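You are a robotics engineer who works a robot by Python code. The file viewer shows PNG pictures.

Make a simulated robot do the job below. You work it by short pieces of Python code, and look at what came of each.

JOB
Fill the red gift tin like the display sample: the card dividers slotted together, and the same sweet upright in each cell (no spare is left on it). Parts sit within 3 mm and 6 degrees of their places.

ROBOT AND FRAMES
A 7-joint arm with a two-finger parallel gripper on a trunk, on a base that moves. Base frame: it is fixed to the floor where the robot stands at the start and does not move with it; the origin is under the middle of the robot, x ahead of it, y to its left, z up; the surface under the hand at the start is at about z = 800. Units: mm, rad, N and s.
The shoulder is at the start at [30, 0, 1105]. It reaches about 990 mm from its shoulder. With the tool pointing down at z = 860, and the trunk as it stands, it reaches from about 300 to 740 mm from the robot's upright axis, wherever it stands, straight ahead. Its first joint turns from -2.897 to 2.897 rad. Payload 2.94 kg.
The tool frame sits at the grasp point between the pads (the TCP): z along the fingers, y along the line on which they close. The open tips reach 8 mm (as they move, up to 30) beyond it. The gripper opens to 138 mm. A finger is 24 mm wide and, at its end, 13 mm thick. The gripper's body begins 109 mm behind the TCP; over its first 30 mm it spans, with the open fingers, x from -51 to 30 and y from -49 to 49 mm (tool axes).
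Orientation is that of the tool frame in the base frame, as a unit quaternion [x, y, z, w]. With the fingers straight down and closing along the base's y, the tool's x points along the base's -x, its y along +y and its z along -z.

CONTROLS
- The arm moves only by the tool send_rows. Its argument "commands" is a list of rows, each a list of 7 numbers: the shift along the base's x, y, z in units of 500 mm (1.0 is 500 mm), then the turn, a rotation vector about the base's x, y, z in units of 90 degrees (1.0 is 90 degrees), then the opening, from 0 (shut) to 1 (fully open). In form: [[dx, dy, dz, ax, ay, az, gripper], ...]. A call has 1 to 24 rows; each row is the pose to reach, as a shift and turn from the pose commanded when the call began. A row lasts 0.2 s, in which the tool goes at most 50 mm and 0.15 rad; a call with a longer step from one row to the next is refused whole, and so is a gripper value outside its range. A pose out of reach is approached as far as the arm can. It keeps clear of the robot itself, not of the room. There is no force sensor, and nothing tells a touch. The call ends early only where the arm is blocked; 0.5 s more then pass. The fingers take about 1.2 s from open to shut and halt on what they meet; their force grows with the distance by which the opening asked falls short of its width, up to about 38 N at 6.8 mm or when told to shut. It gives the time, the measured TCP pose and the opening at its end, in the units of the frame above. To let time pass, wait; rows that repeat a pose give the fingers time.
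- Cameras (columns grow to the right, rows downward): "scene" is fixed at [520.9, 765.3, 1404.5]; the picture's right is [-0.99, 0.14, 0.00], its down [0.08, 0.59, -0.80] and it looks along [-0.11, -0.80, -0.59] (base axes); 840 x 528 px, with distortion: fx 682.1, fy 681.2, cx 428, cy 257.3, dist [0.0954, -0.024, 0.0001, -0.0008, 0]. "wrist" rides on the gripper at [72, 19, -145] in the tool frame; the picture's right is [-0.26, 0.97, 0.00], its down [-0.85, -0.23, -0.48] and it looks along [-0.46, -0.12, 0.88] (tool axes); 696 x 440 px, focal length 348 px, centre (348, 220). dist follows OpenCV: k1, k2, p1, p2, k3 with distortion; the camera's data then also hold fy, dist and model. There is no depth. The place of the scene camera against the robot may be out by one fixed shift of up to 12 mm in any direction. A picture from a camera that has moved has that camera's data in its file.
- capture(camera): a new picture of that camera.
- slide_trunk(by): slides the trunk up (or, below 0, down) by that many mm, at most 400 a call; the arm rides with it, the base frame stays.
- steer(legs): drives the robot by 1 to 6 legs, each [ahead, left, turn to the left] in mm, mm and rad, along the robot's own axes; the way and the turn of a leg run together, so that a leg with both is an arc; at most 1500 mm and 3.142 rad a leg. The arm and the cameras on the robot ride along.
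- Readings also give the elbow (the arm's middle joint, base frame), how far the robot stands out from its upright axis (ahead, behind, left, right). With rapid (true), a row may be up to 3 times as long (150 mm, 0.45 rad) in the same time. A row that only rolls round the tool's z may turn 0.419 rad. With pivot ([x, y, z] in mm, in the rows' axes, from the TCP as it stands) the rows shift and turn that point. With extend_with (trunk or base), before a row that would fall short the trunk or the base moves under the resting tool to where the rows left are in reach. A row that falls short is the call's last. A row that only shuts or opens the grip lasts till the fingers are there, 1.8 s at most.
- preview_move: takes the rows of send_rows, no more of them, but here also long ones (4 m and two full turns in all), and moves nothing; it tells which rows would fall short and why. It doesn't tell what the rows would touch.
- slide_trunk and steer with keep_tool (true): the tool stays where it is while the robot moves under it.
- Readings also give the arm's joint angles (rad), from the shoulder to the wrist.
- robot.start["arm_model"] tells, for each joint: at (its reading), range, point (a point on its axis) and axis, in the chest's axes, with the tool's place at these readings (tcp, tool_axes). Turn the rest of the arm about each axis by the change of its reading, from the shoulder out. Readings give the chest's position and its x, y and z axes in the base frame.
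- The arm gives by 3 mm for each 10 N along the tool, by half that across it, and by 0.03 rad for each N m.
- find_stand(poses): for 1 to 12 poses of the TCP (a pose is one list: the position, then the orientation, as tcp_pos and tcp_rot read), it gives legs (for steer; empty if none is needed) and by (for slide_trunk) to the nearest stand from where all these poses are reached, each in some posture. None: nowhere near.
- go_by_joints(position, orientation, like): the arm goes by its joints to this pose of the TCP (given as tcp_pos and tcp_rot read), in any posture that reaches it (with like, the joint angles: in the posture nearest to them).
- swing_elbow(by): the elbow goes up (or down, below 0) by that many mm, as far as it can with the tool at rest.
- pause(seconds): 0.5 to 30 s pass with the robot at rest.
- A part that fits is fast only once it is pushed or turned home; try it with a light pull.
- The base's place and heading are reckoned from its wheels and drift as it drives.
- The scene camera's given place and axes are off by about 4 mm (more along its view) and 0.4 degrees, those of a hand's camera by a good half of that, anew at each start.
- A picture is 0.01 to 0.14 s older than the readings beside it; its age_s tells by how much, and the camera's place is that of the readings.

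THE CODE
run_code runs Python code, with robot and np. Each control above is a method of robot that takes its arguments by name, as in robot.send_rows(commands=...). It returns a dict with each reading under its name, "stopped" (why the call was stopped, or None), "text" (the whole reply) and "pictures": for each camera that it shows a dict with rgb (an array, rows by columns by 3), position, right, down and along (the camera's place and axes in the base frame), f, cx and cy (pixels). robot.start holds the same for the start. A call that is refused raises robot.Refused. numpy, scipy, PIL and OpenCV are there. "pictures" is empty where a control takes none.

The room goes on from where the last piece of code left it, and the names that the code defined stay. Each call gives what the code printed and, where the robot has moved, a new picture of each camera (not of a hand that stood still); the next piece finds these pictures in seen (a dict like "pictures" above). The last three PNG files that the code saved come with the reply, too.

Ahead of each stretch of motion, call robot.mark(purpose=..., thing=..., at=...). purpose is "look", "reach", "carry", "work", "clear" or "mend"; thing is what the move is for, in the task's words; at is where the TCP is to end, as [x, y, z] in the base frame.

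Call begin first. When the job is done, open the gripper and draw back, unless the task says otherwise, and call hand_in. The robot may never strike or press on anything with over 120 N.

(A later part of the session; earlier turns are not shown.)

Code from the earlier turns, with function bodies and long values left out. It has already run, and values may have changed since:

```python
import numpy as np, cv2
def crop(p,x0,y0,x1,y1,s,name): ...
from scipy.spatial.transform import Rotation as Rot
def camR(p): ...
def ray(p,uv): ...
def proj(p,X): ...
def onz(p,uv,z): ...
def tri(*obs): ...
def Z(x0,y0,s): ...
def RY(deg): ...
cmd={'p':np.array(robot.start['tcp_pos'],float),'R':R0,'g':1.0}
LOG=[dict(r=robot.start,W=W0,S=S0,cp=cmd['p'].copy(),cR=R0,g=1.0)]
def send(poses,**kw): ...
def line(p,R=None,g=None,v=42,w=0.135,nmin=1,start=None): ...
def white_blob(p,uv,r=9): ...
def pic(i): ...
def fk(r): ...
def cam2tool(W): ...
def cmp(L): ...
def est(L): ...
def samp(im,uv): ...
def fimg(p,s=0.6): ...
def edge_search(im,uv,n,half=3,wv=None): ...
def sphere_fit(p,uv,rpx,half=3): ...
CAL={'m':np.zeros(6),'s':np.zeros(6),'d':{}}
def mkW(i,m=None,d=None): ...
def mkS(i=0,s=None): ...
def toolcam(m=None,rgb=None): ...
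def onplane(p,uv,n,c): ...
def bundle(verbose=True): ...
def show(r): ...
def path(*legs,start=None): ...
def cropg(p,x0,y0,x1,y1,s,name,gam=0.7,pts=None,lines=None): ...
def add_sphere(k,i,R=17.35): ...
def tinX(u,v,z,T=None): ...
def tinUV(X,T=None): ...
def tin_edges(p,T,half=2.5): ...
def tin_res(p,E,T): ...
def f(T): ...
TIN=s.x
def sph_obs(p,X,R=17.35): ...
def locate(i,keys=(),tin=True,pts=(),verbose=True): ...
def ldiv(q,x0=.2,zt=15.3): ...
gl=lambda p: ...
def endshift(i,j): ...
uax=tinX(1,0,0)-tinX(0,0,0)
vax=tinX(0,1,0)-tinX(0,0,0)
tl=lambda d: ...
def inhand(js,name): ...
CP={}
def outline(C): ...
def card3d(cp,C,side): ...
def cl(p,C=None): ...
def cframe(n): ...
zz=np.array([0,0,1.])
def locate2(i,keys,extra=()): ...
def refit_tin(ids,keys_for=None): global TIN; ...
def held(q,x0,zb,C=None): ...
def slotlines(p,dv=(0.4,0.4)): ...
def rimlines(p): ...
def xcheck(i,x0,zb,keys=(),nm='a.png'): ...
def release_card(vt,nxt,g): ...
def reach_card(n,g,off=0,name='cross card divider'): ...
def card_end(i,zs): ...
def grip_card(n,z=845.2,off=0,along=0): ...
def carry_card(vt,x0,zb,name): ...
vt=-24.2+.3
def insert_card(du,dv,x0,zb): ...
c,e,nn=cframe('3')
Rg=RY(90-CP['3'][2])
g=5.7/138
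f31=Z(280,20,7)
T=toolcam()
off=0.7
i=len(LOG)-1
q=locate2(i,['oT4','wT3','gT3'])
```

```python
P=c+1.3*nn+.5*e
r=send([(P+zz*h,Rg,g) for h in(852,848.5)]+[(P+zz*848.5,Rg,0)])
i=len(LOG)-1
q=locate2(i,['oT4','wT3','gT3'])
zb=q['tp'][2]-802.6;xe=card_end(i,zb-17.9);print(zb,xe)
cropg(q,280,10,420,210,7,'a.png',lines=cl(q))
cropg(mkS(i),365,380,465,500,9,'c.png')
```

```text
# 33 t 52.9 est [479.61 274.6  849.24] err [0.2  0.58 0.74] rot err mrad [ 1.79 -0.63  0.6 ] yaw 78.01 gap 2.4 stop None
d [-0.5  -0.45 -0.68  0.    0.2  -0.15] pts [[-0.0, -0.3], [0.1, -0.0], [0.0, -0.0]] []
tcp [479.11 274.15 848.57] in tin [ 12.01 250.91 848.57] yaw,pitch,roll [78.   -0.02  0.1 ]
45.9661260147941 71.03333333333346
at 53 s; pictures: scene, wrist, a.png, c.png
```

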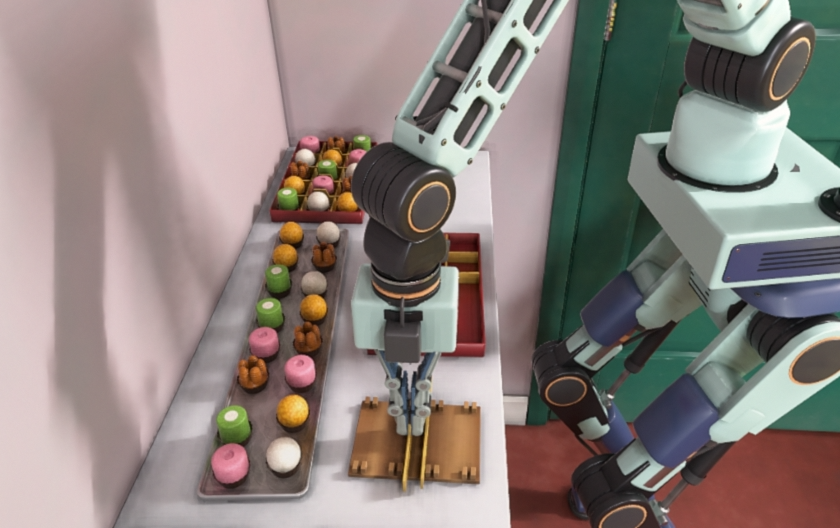

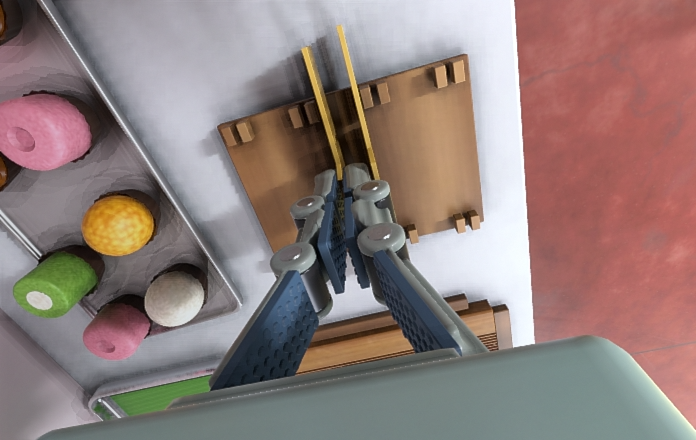

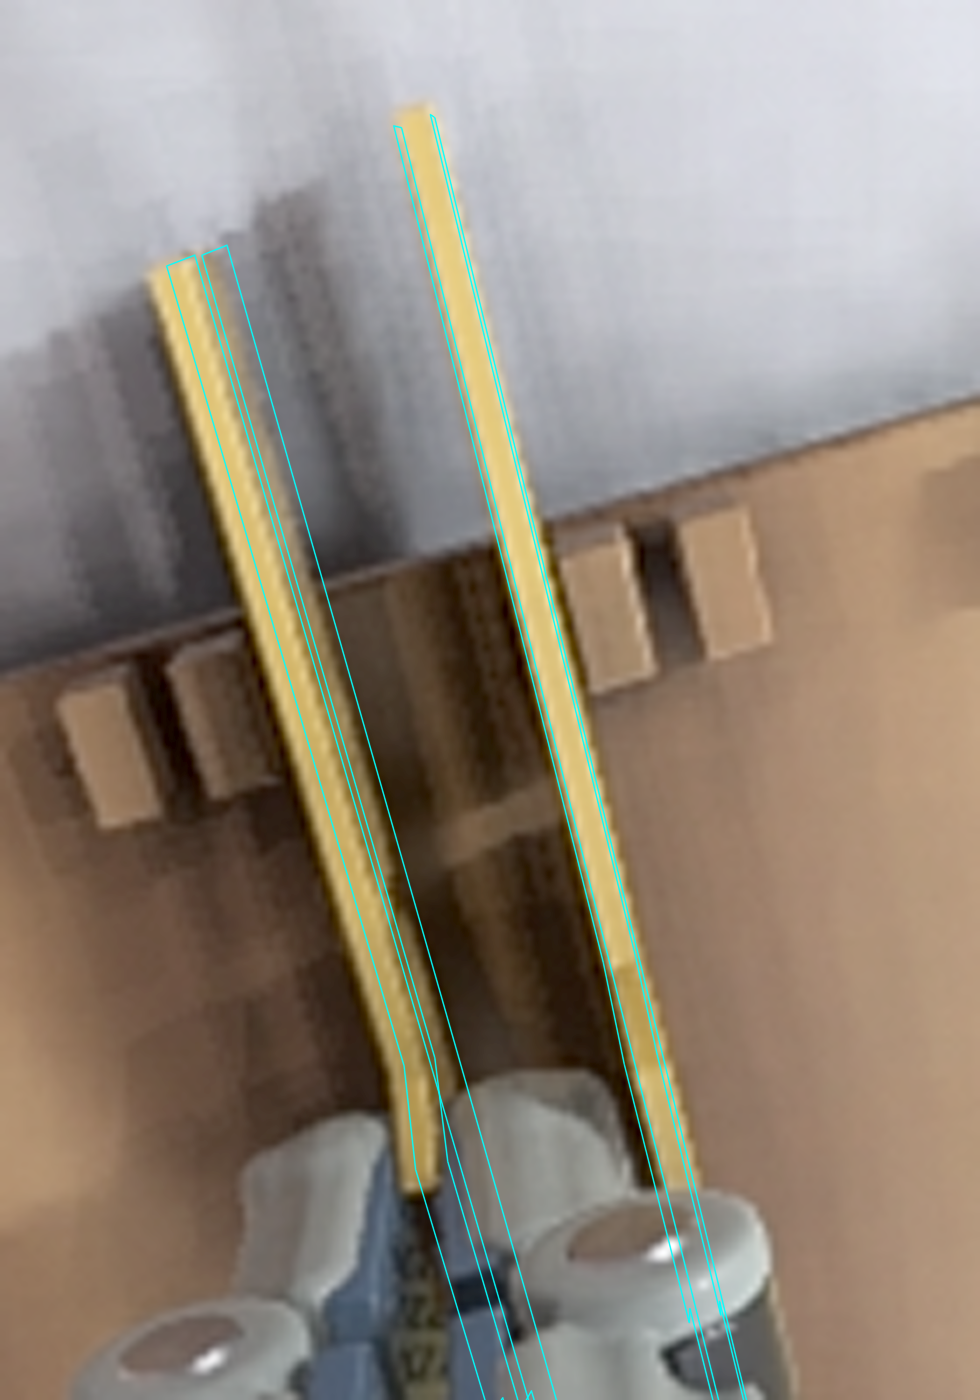

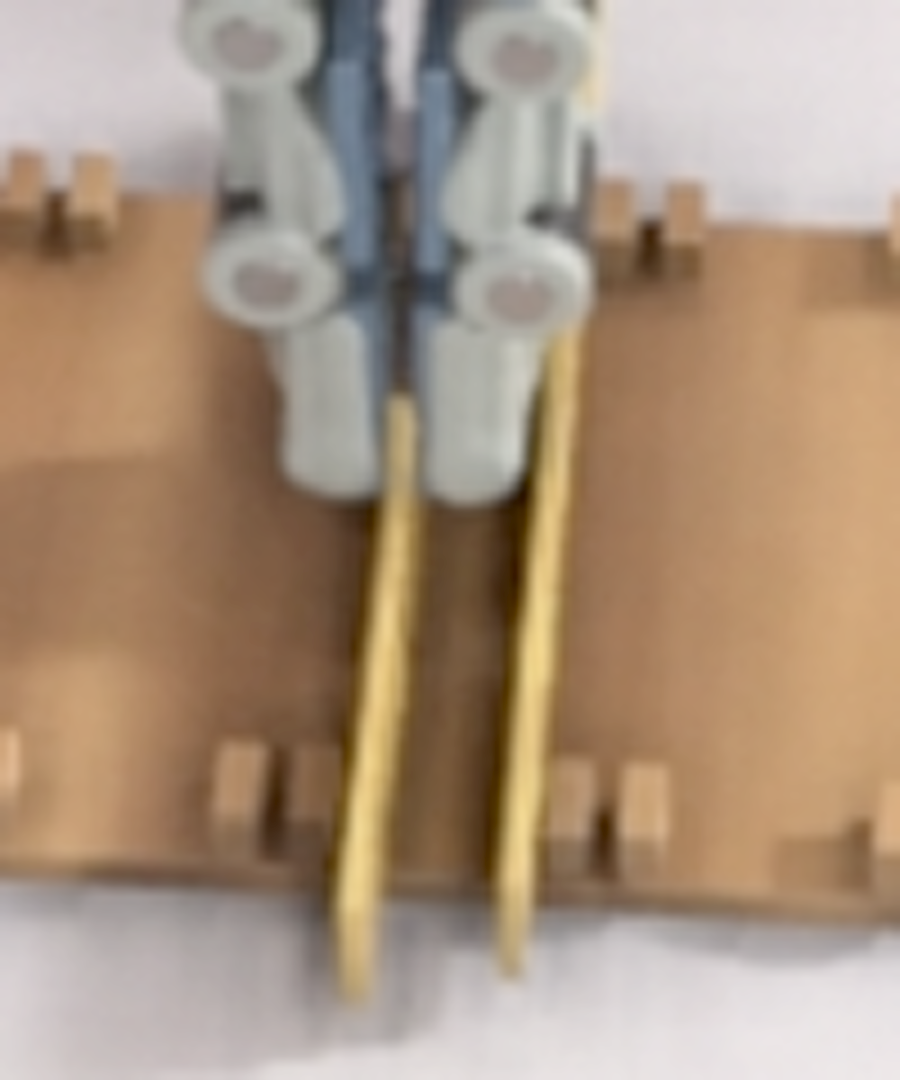

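```python
def tin_shift_scene(j,ref):
    o=[]
    for k in(ref,j):
        p=mkS(k);E=tin_edges(p,TIN);o.append({e[:2]:np.round([np.median(x[:len(x)//3]),np.median(x[-len(x)//3:])],2) for e,x in zip(E,tin_res(p,E,TIN))})
    return {k:o[1][k]-o[0][k] for k in o[0] if k in o[1]}
print(tin_shift_scene(30,20))
for j in(20,21,22,23,24,27,28,29,30):
    locate(j,[],verbose=False);print(j,CAL['d'][j])
TIN[:2]+=(0.4*uax+0.1*vax)[:2]
x0=xe-card_end(19,25)+.15;vt=24.2+.3
def carry_card(vt,x0,zb,name,side=np.zeros(3)):
    Rc=RY(-TIN[2]);u=1.1+x0
    robot.mark(purpose='carry',thing=name,at=tinX(x0,vt,800+zb).tolist())
    p0=cmd['p'];h=819.1+zb
    return send(path(dict(p=p0+[0,0,8]+side*.4),dict(p=p0+[0,0,22]+side),dict(p=p0+[0,-4,46]+side),dict(p=tinX(u,vt+12,h+28),R=Rc),dict(p=tinX(u,vt+2,h+15)),dict(p=tinX(u,vt,h+7)),dict(p=tinX(u,vt,h+3))))
r=carry_card(vt,x0,zb,'third cross card divider',side=1.5*nn)
i=len(LOG)-1
x0=card_end(i,zb-17.9)-card_end(21,25)+.05;print(x0)
q=xcheck(i,x0,zb,[])
```

```text
{(0, 1): array([0.88, 0.55]), (0, -1): array([-1.  , -0.44]), (1, 1): array([-0.04,  0.14]), (1, -1): array([ 0.03, -0.14])}
20 [-0.55 -0.25  0.11  0.04  0.01 -0.19]
21 [-0.83  0.81  0.18  0.25 -0.    0.  ]
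22 [-0.7   0.19  0.29  0.23 -0.09 -0.49]
23 [-0.91  0.57  0.36  0.32 -0.16 -0.64]
24 [-0.6   0.39  0.22  0.23 -0.02  0.02]
27 [-0.82  0.78  0.32  0.25 -0.15 -0.73]
28 [-1.03  0.06 -0.11  0.03 -0.13 -0.74]
29 [-1.31 -0.26  0.86 -0.02 -0.13 -0.49]
30 [-1.17  1.07  0.62  0.37 -0.18 -1.42]
# 34 t 57.0 est [430.81  53.69 868.57] err [0.24 0.8  0.5 ] rot err mrad [-1.49  0.26  2.  ] yaw -9.8 gap 2.4 stop None
0.9500000000000199
d [-1.57  0.11 -0.4   0.15  0.08 -1.9 ] pts [] [((0, 1), 31, [0.29, 0.03]), ((0, -1), 15, [0.09, 0.04]), ((1, 1), 38, [-0.1, -0.01]), ((1, -1), 40, [0.2, -0.33])]
tcp [429.25  53.8  868.17] in tin [  0.41  25.17 868.17] yaw,pitch,roll [-9.91  0.02 -0.08]
card ends/bottom [[-70.99, 25.1, 822.22], [-24.74, 25.11, 822.21], [23.66, 25.11, 822.21], [69.91, 25.12, 822.2]]
at 57 s; pictures: scene, wrist, a.png
```

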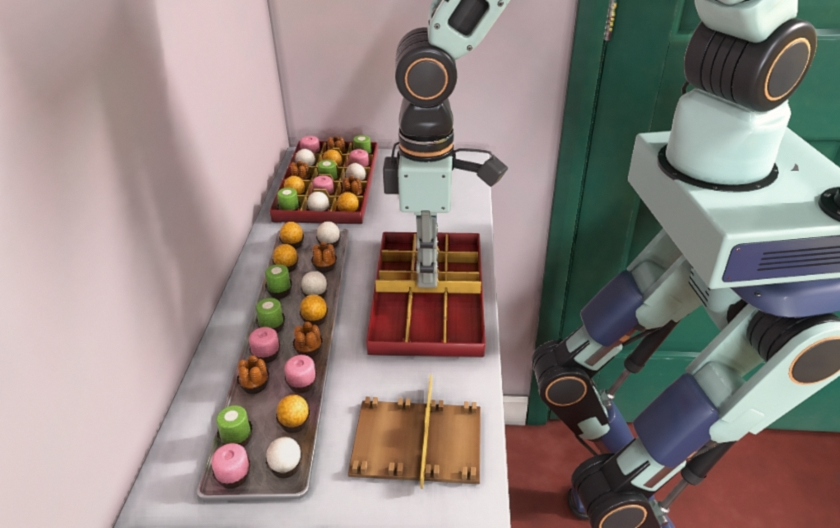

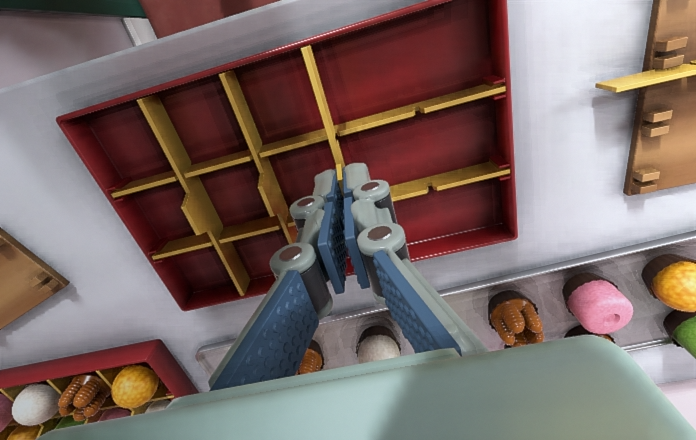

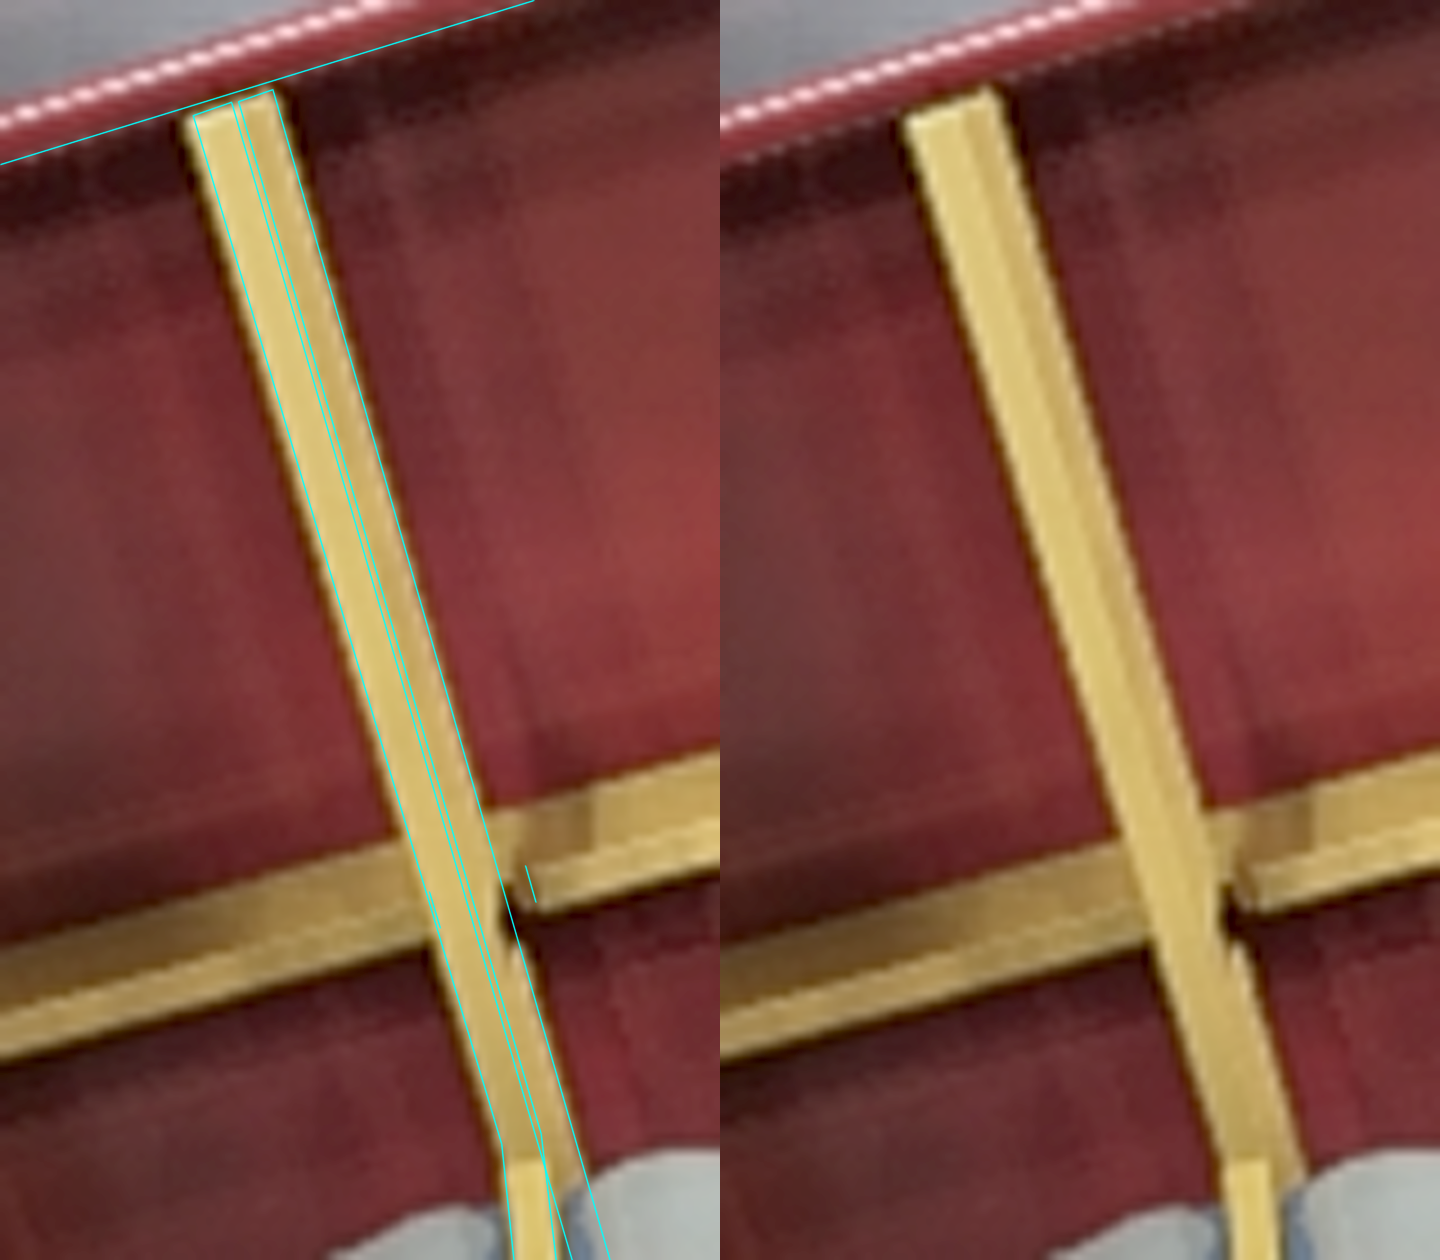

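```python
insert_card(.65,-.4,x0,zb)
```

```text
# 35 t 57.9 est [431.06  53.04 859.43] err [-0.09  0.66  2.97] rot err mrad [ -5.18 -15.6    1.37] yaw -9.84 gap 2.4 stop None
d [-1.4   0.16  0.3   0.2  -0.05 -1.24] pts [] [((0, 1), 32, [0.26, -0.1]), ((0, -1), 19, [0.03, -0.01]), ((1, 1), 37, [-0.09, -0.05]), ((1, -1), 40, [0.15, -0.28])]
tcp [429.66  53.2  859.73] in tin [  0.93  24.65 859.73] yaw,pitch,roll [-9.91 -0.9  -0.29]
card ends/bottom [[-69.71, 24.54, 812.61], [-23.47, 24.55, 813.36], [24.92, 24.55, 814.15], [71.17, 24.56, 814.9]]
ok False [ -4.99 -15.65   0.13] 0.8500000000000114
at 58 s; pictures: scene, wrist, a.png, b.png
```

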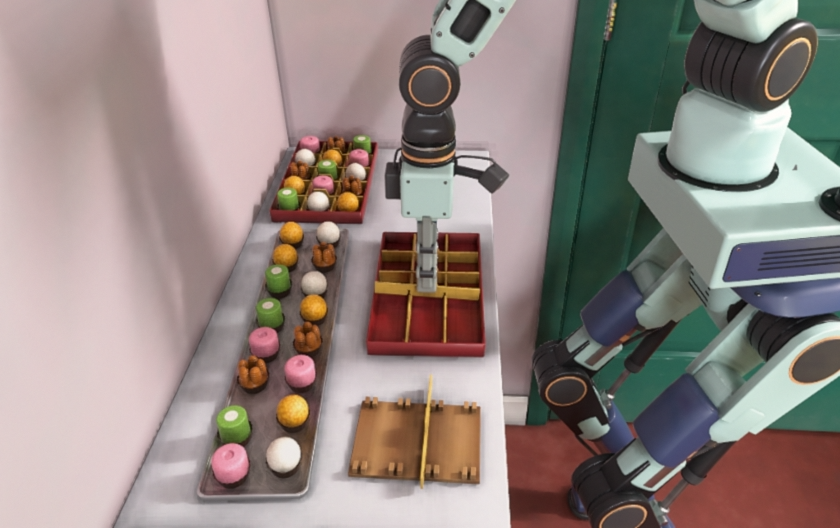

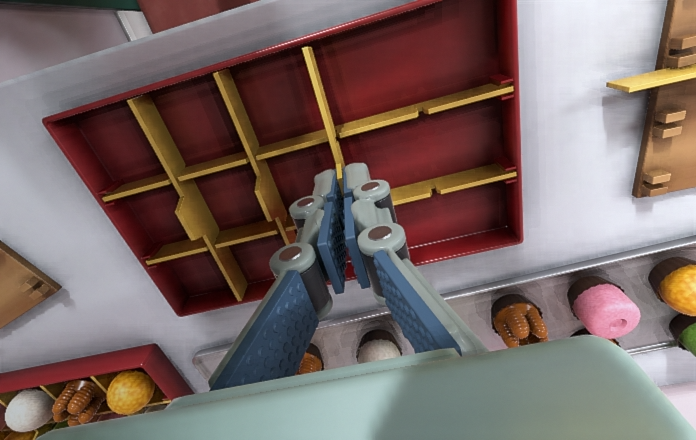

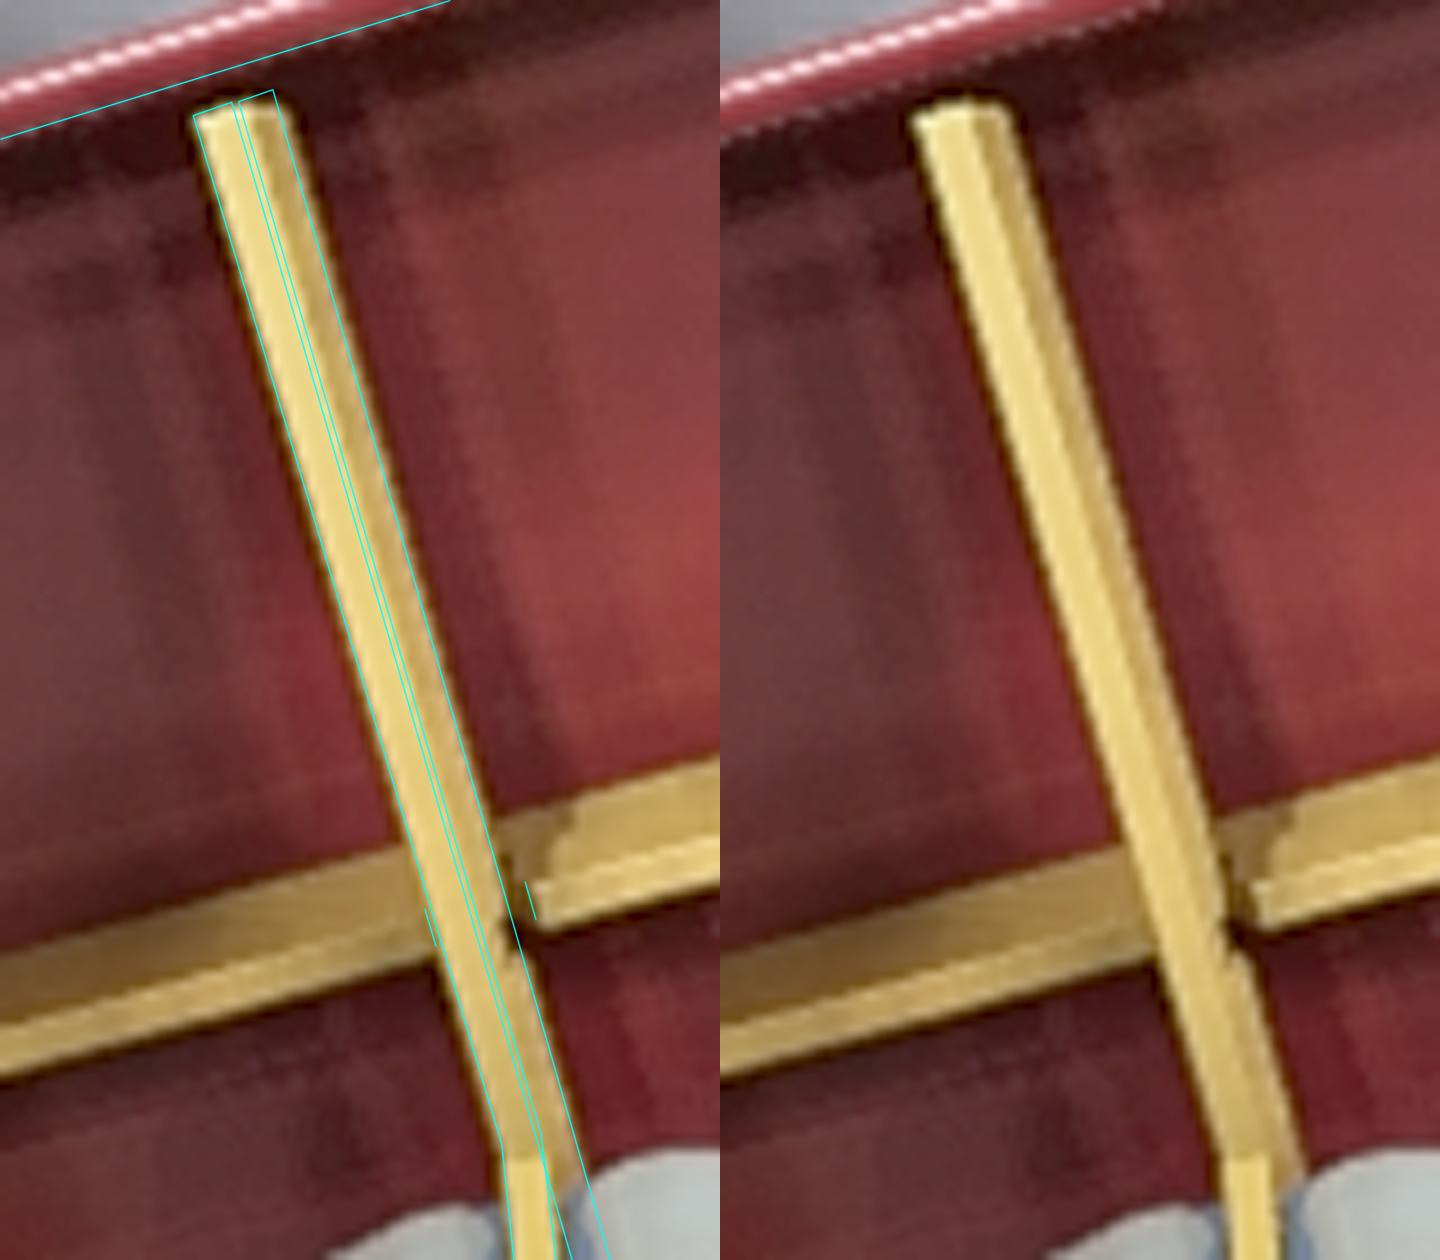

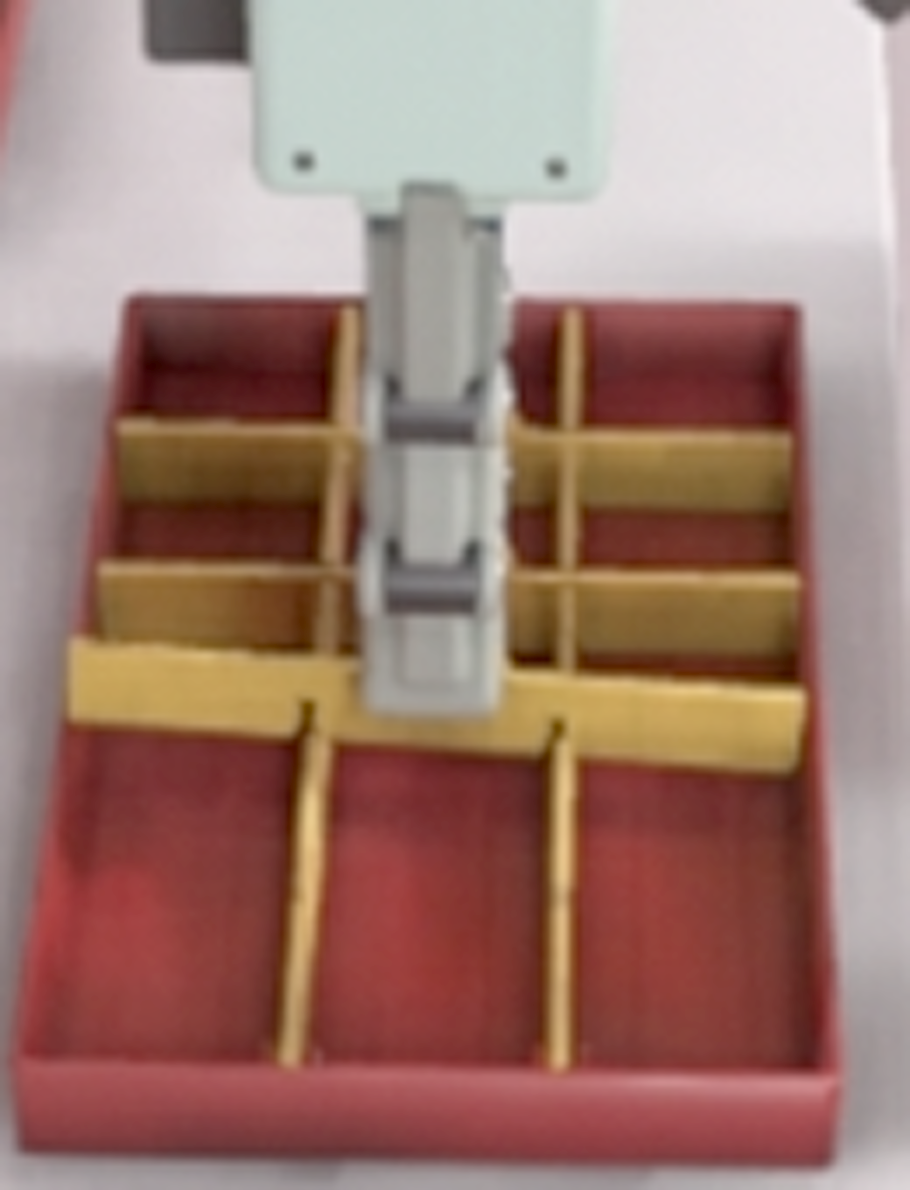

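```python
Rc=cmd['R'];u,v,z=tinUV(cmd['p']);print(u,v,z)
tv=lambda d:Rot.from_rotvec(vax*np.radians(d))*Rc
robot.mark(purpose='mend',thing='third cross card divider',at=tinX(1.8,v,857).tolist())
r=send([(tinX(2.3,v,863),Rc,0),(tinX(1.15,v,863.3),Rc,0),(tinX(1.7,v,861),tv(.8),0),(tinX(2.35,v,859),tv(1.7),0),(tinX(3.0,v,856.5),tv(2.5),0)])
i=len(LOG)-1
q=xcheck(i,.85,zb,[])
cropg(mkS(i),365,190,495,360,7,'b.png')
print(tin_shift_scene(i,30))
```

```text
2.5333333333333883 24.100000000000005 856.4661260147941
# 36 t 59.3 est [431.09  52.68 855.88] err [-0.52  0.38 -0.62] rot err mrad [3.12 0.2  0.42] yaw -9.9 gap 2.4 stop None
d [-0.88  0.46  0.52  0.16 -0.04 -1.36] pts [] [((0, 1), 31, [0.12, -0.09]), ((0, -1), 47, [-0.19, 0.13]), ((1, 1), 38, [-0.09, -0.02]), ((1, -1), 40, [0.07, -0.14])]
tcp [430.21  53.14 856.4 ] in tin [  1.48  24.69 856.4 ] yaw,pitch,roll [-9.97  2.47  0.62]
card ends/bottom [[-71.79, 24.89, 813.64], [-25.59, 24.86, 811.59], [22.77, 24.82, 809.45], [68.97, 24.78, 807.4]]
{(0, 1): array([ 0.01, -0.12]), (0, -1): array([-0.02, -0.13]), (1, 1): array([0.04, 0.02]), (1, -1): array([ 0.04, -0.25])}
at 59 s; pictures: scene, wrist, a.png, b.png
```

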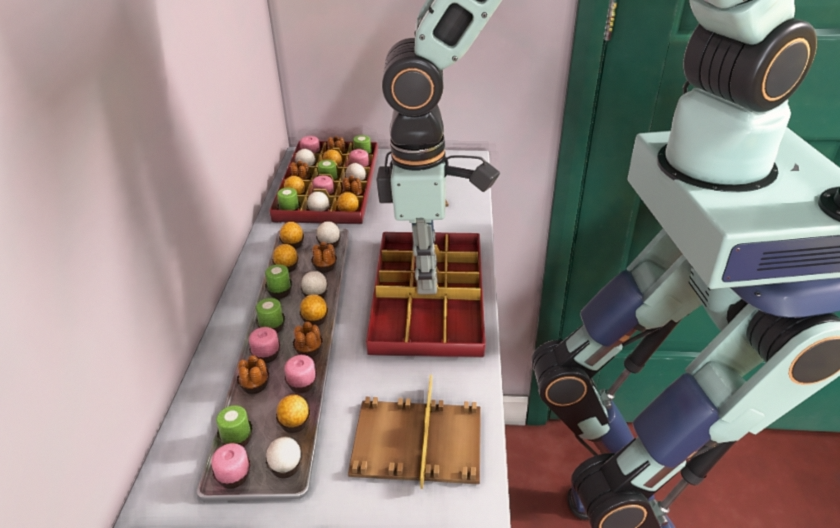

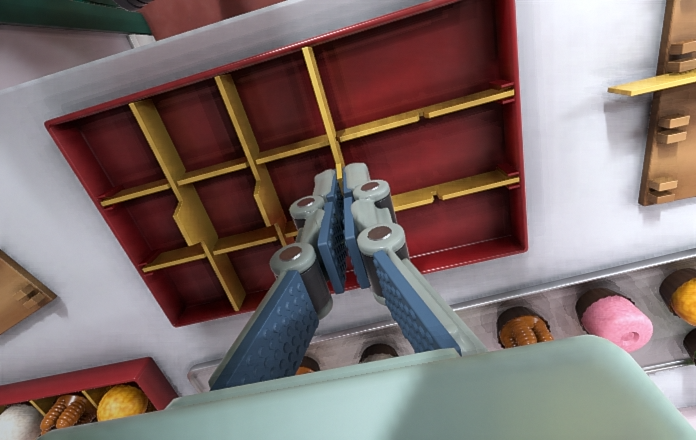

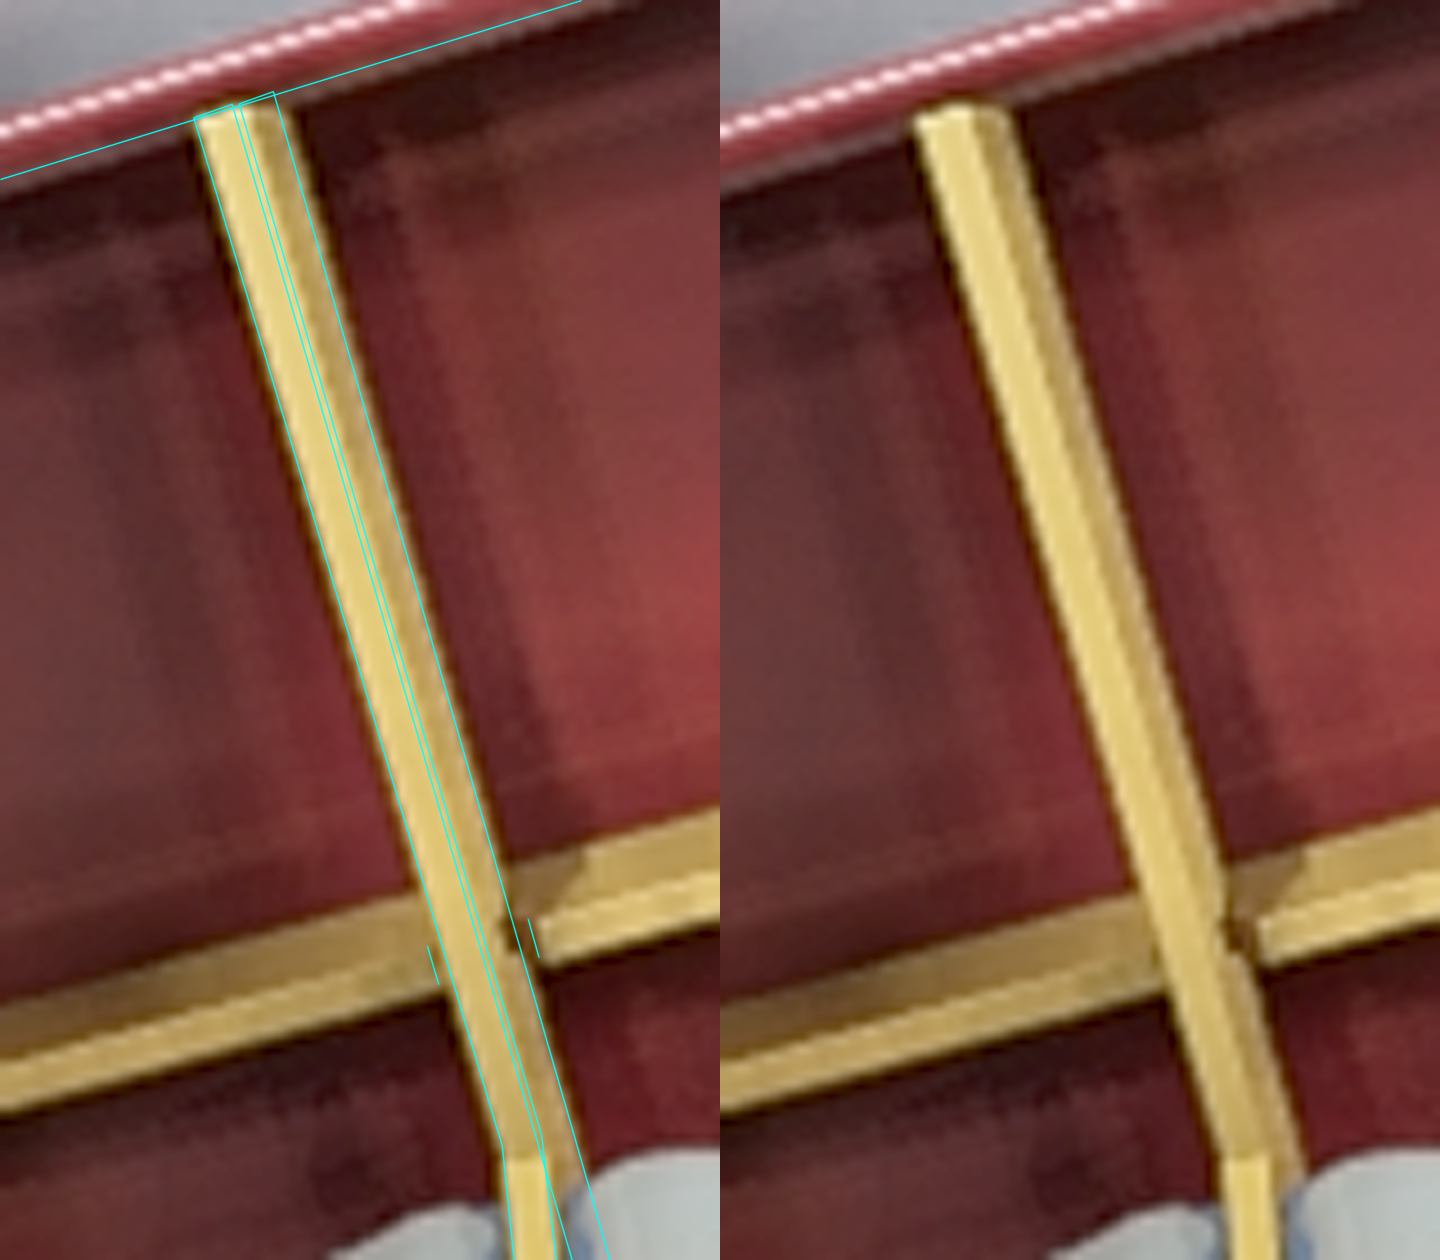

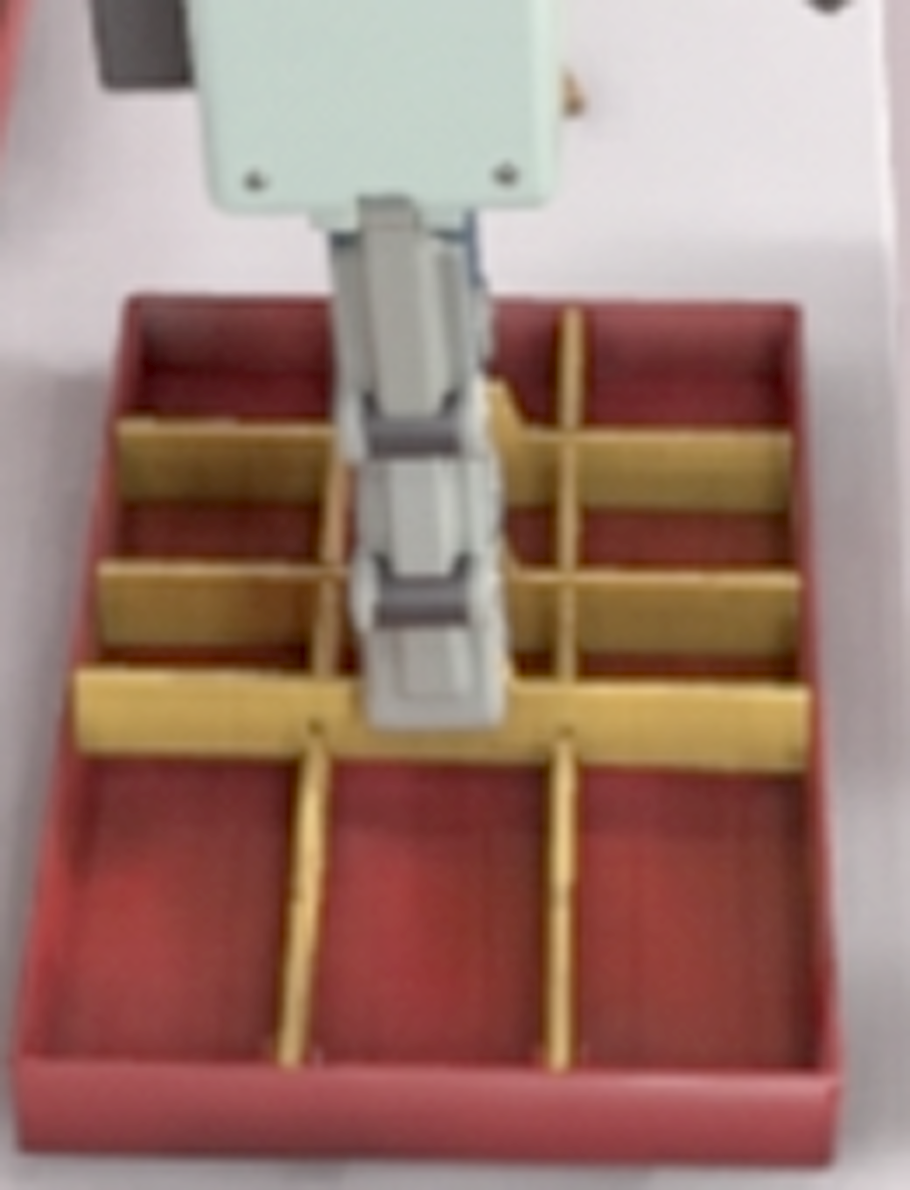

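```python
robot.mark(purpose='carry',thing='third cross card divider',at=tinX(2.2,v,846).tolist())
r=send([(tinX(3.5,v,851.5),tv(2.9),0),(tinX(3.6,v,847.5),tv(2.9),0),(tinX(3.6,v,844.3),tv(2.9),0)])
i=len(LOG)-1
q=xcheck(i,.85,zb,[])
cropg(mkS(i),365,190,495,360,7,'b.png')
```

```text
# 37 t 60.2 est [432.2   52.26 845.58] err [-0.    0.07  1.28] rot err mrad [1.5  6.91 0.59] yaw -9.89 gap 2.4 stop None
d [-1.27  0.91  0.23  0.17 -0.1  -0.96] pts [] [((0, 1), 33, [0.21, -0.09]), ((0, -1), 12, [0.07, -0.03]), ((1, 1), 37, [-0.12, -0.08]), ((1, -1), 40, [0.19, -0.31])]
tcp [430.92  53.17 845.81] in tin [  2.18  24.84 845.81] yaw,pitch,roll [-9.95  3.25  0.59]
card ends/bottom [[-71.65, 24.88, 804.02], [-25.48, 24.87, 801.36], [22.84, 24.85, 798.57], [69.02, 24.83, 795.91]]
at 60 s; pictures: scene, wrist, a.png, b.png
```

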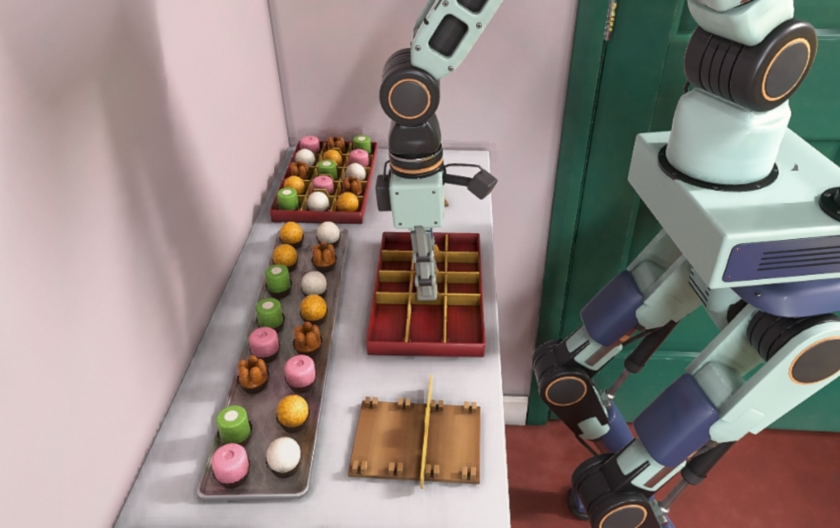

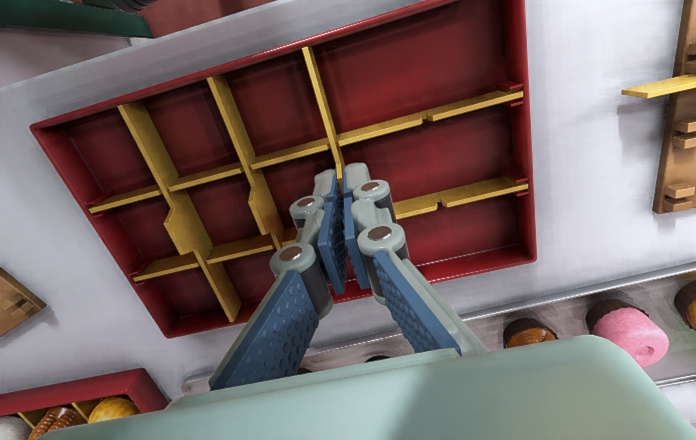

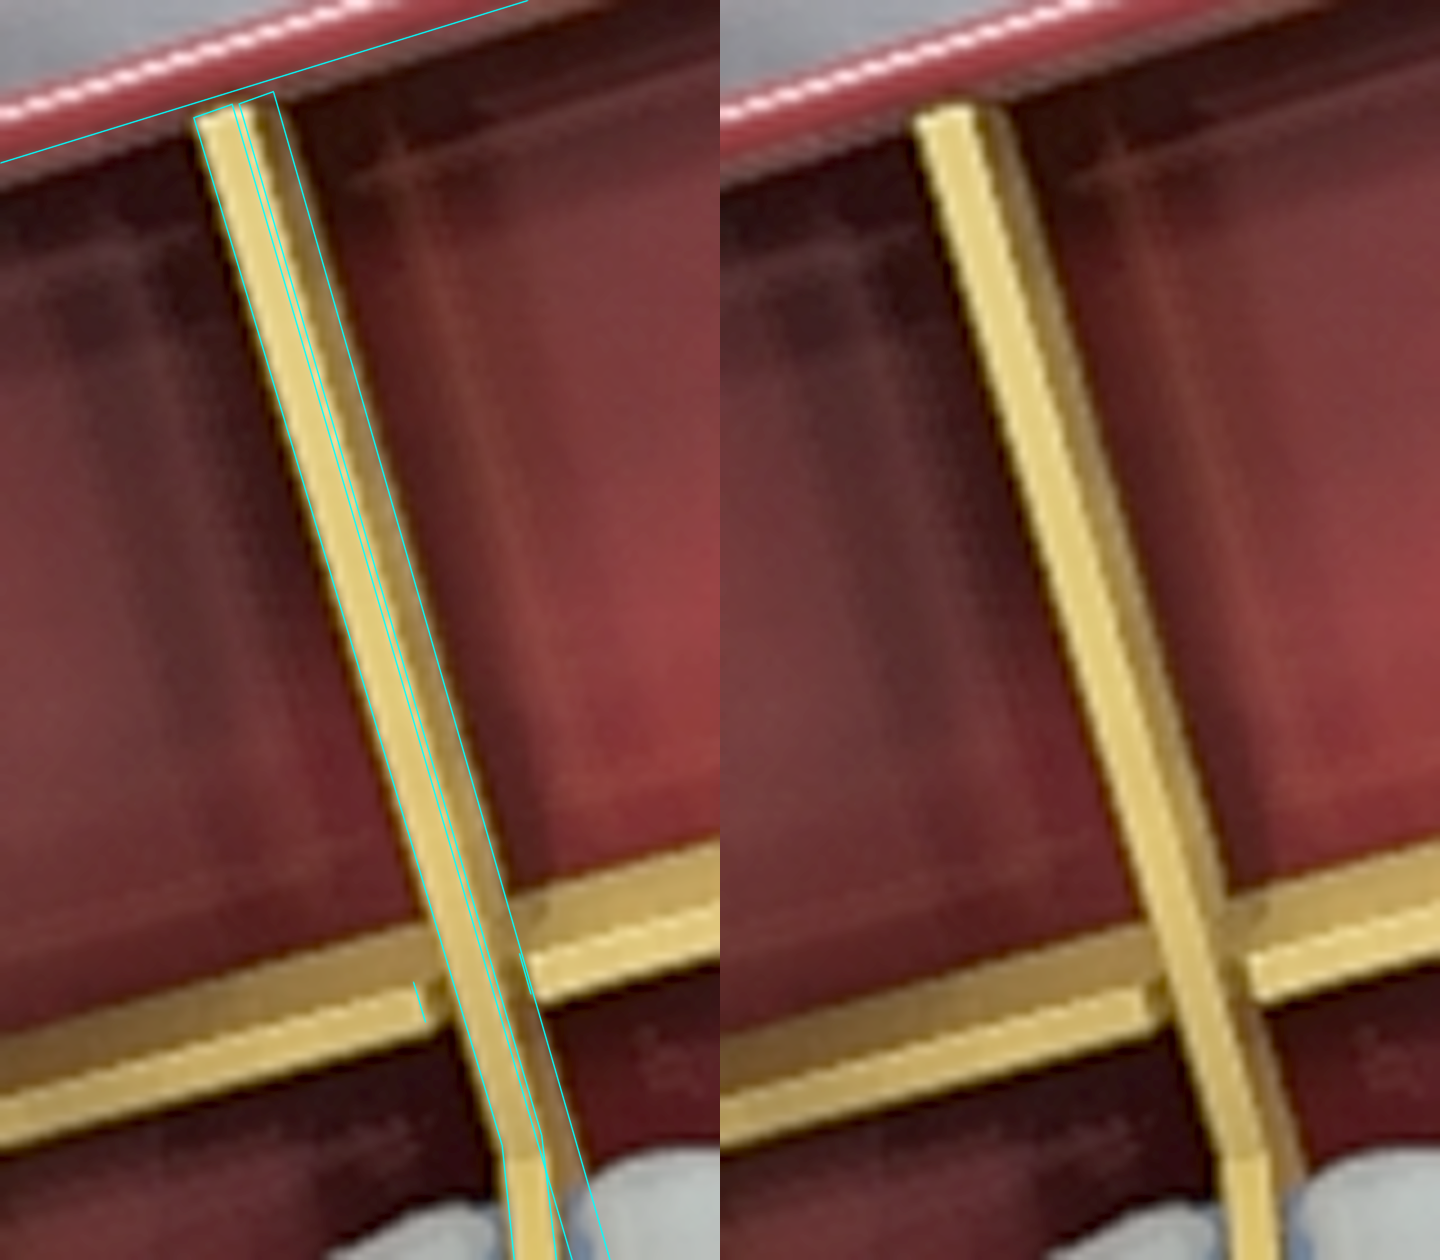

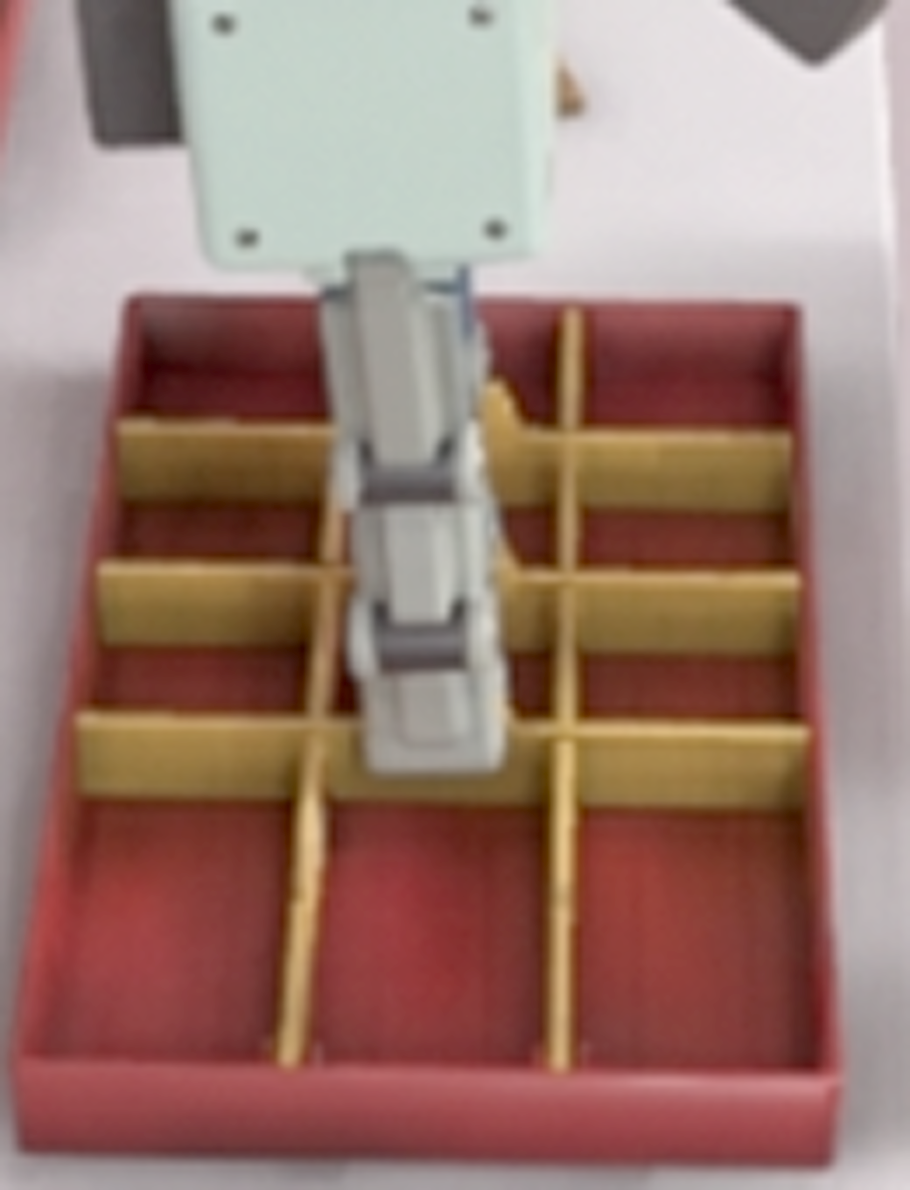

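```python
robot.mark(purpose='clear',thing='third cross card divider',at=tinX(3,v,876).tolist())
p0=cmd['p']
send([(p0,cmd['R'],.085),(p0+[0,0,15],tv(2),.085),(p0+[0,0,31],Rc,.085)])
CP.pop('3')
q=reach_card('2',.085,name='fourth cross card divider')
cropg(q,270,20,420,240,6,'a.png',lines=cl(q))
```

```text
# 38 t 61.6 est [431.63  52.77 875.08] err [-0.57  0.58 -0.22] rot err mrad [ 4.1   0.56 -0.51] yaw -9.94 gap 11.9 stop None
# 39 t 64.9 est [461.71 273.17 863.34] err [ 0.47 -0.33  0.34] rot err mrad [-3.65  4.41  1.62] yaw 78.05 gap 11.9 stop None
d [-0.15 -0.23 -0.15  0.01  0.1  -0.13] pts [[-0.0, -0.2], [0.1, 0.1], [-0.0, -0.1]] []
tcp [461.56 272.94 863.2 ] in tin [ -5.48 246.61 863.2 ] yaw,pitch,roll [78.04  0.26 -0.21]
in card frame 0.41956043755891703 -0.4756312162199595
at 65 s; pictures: scene, wrist, a.png
```

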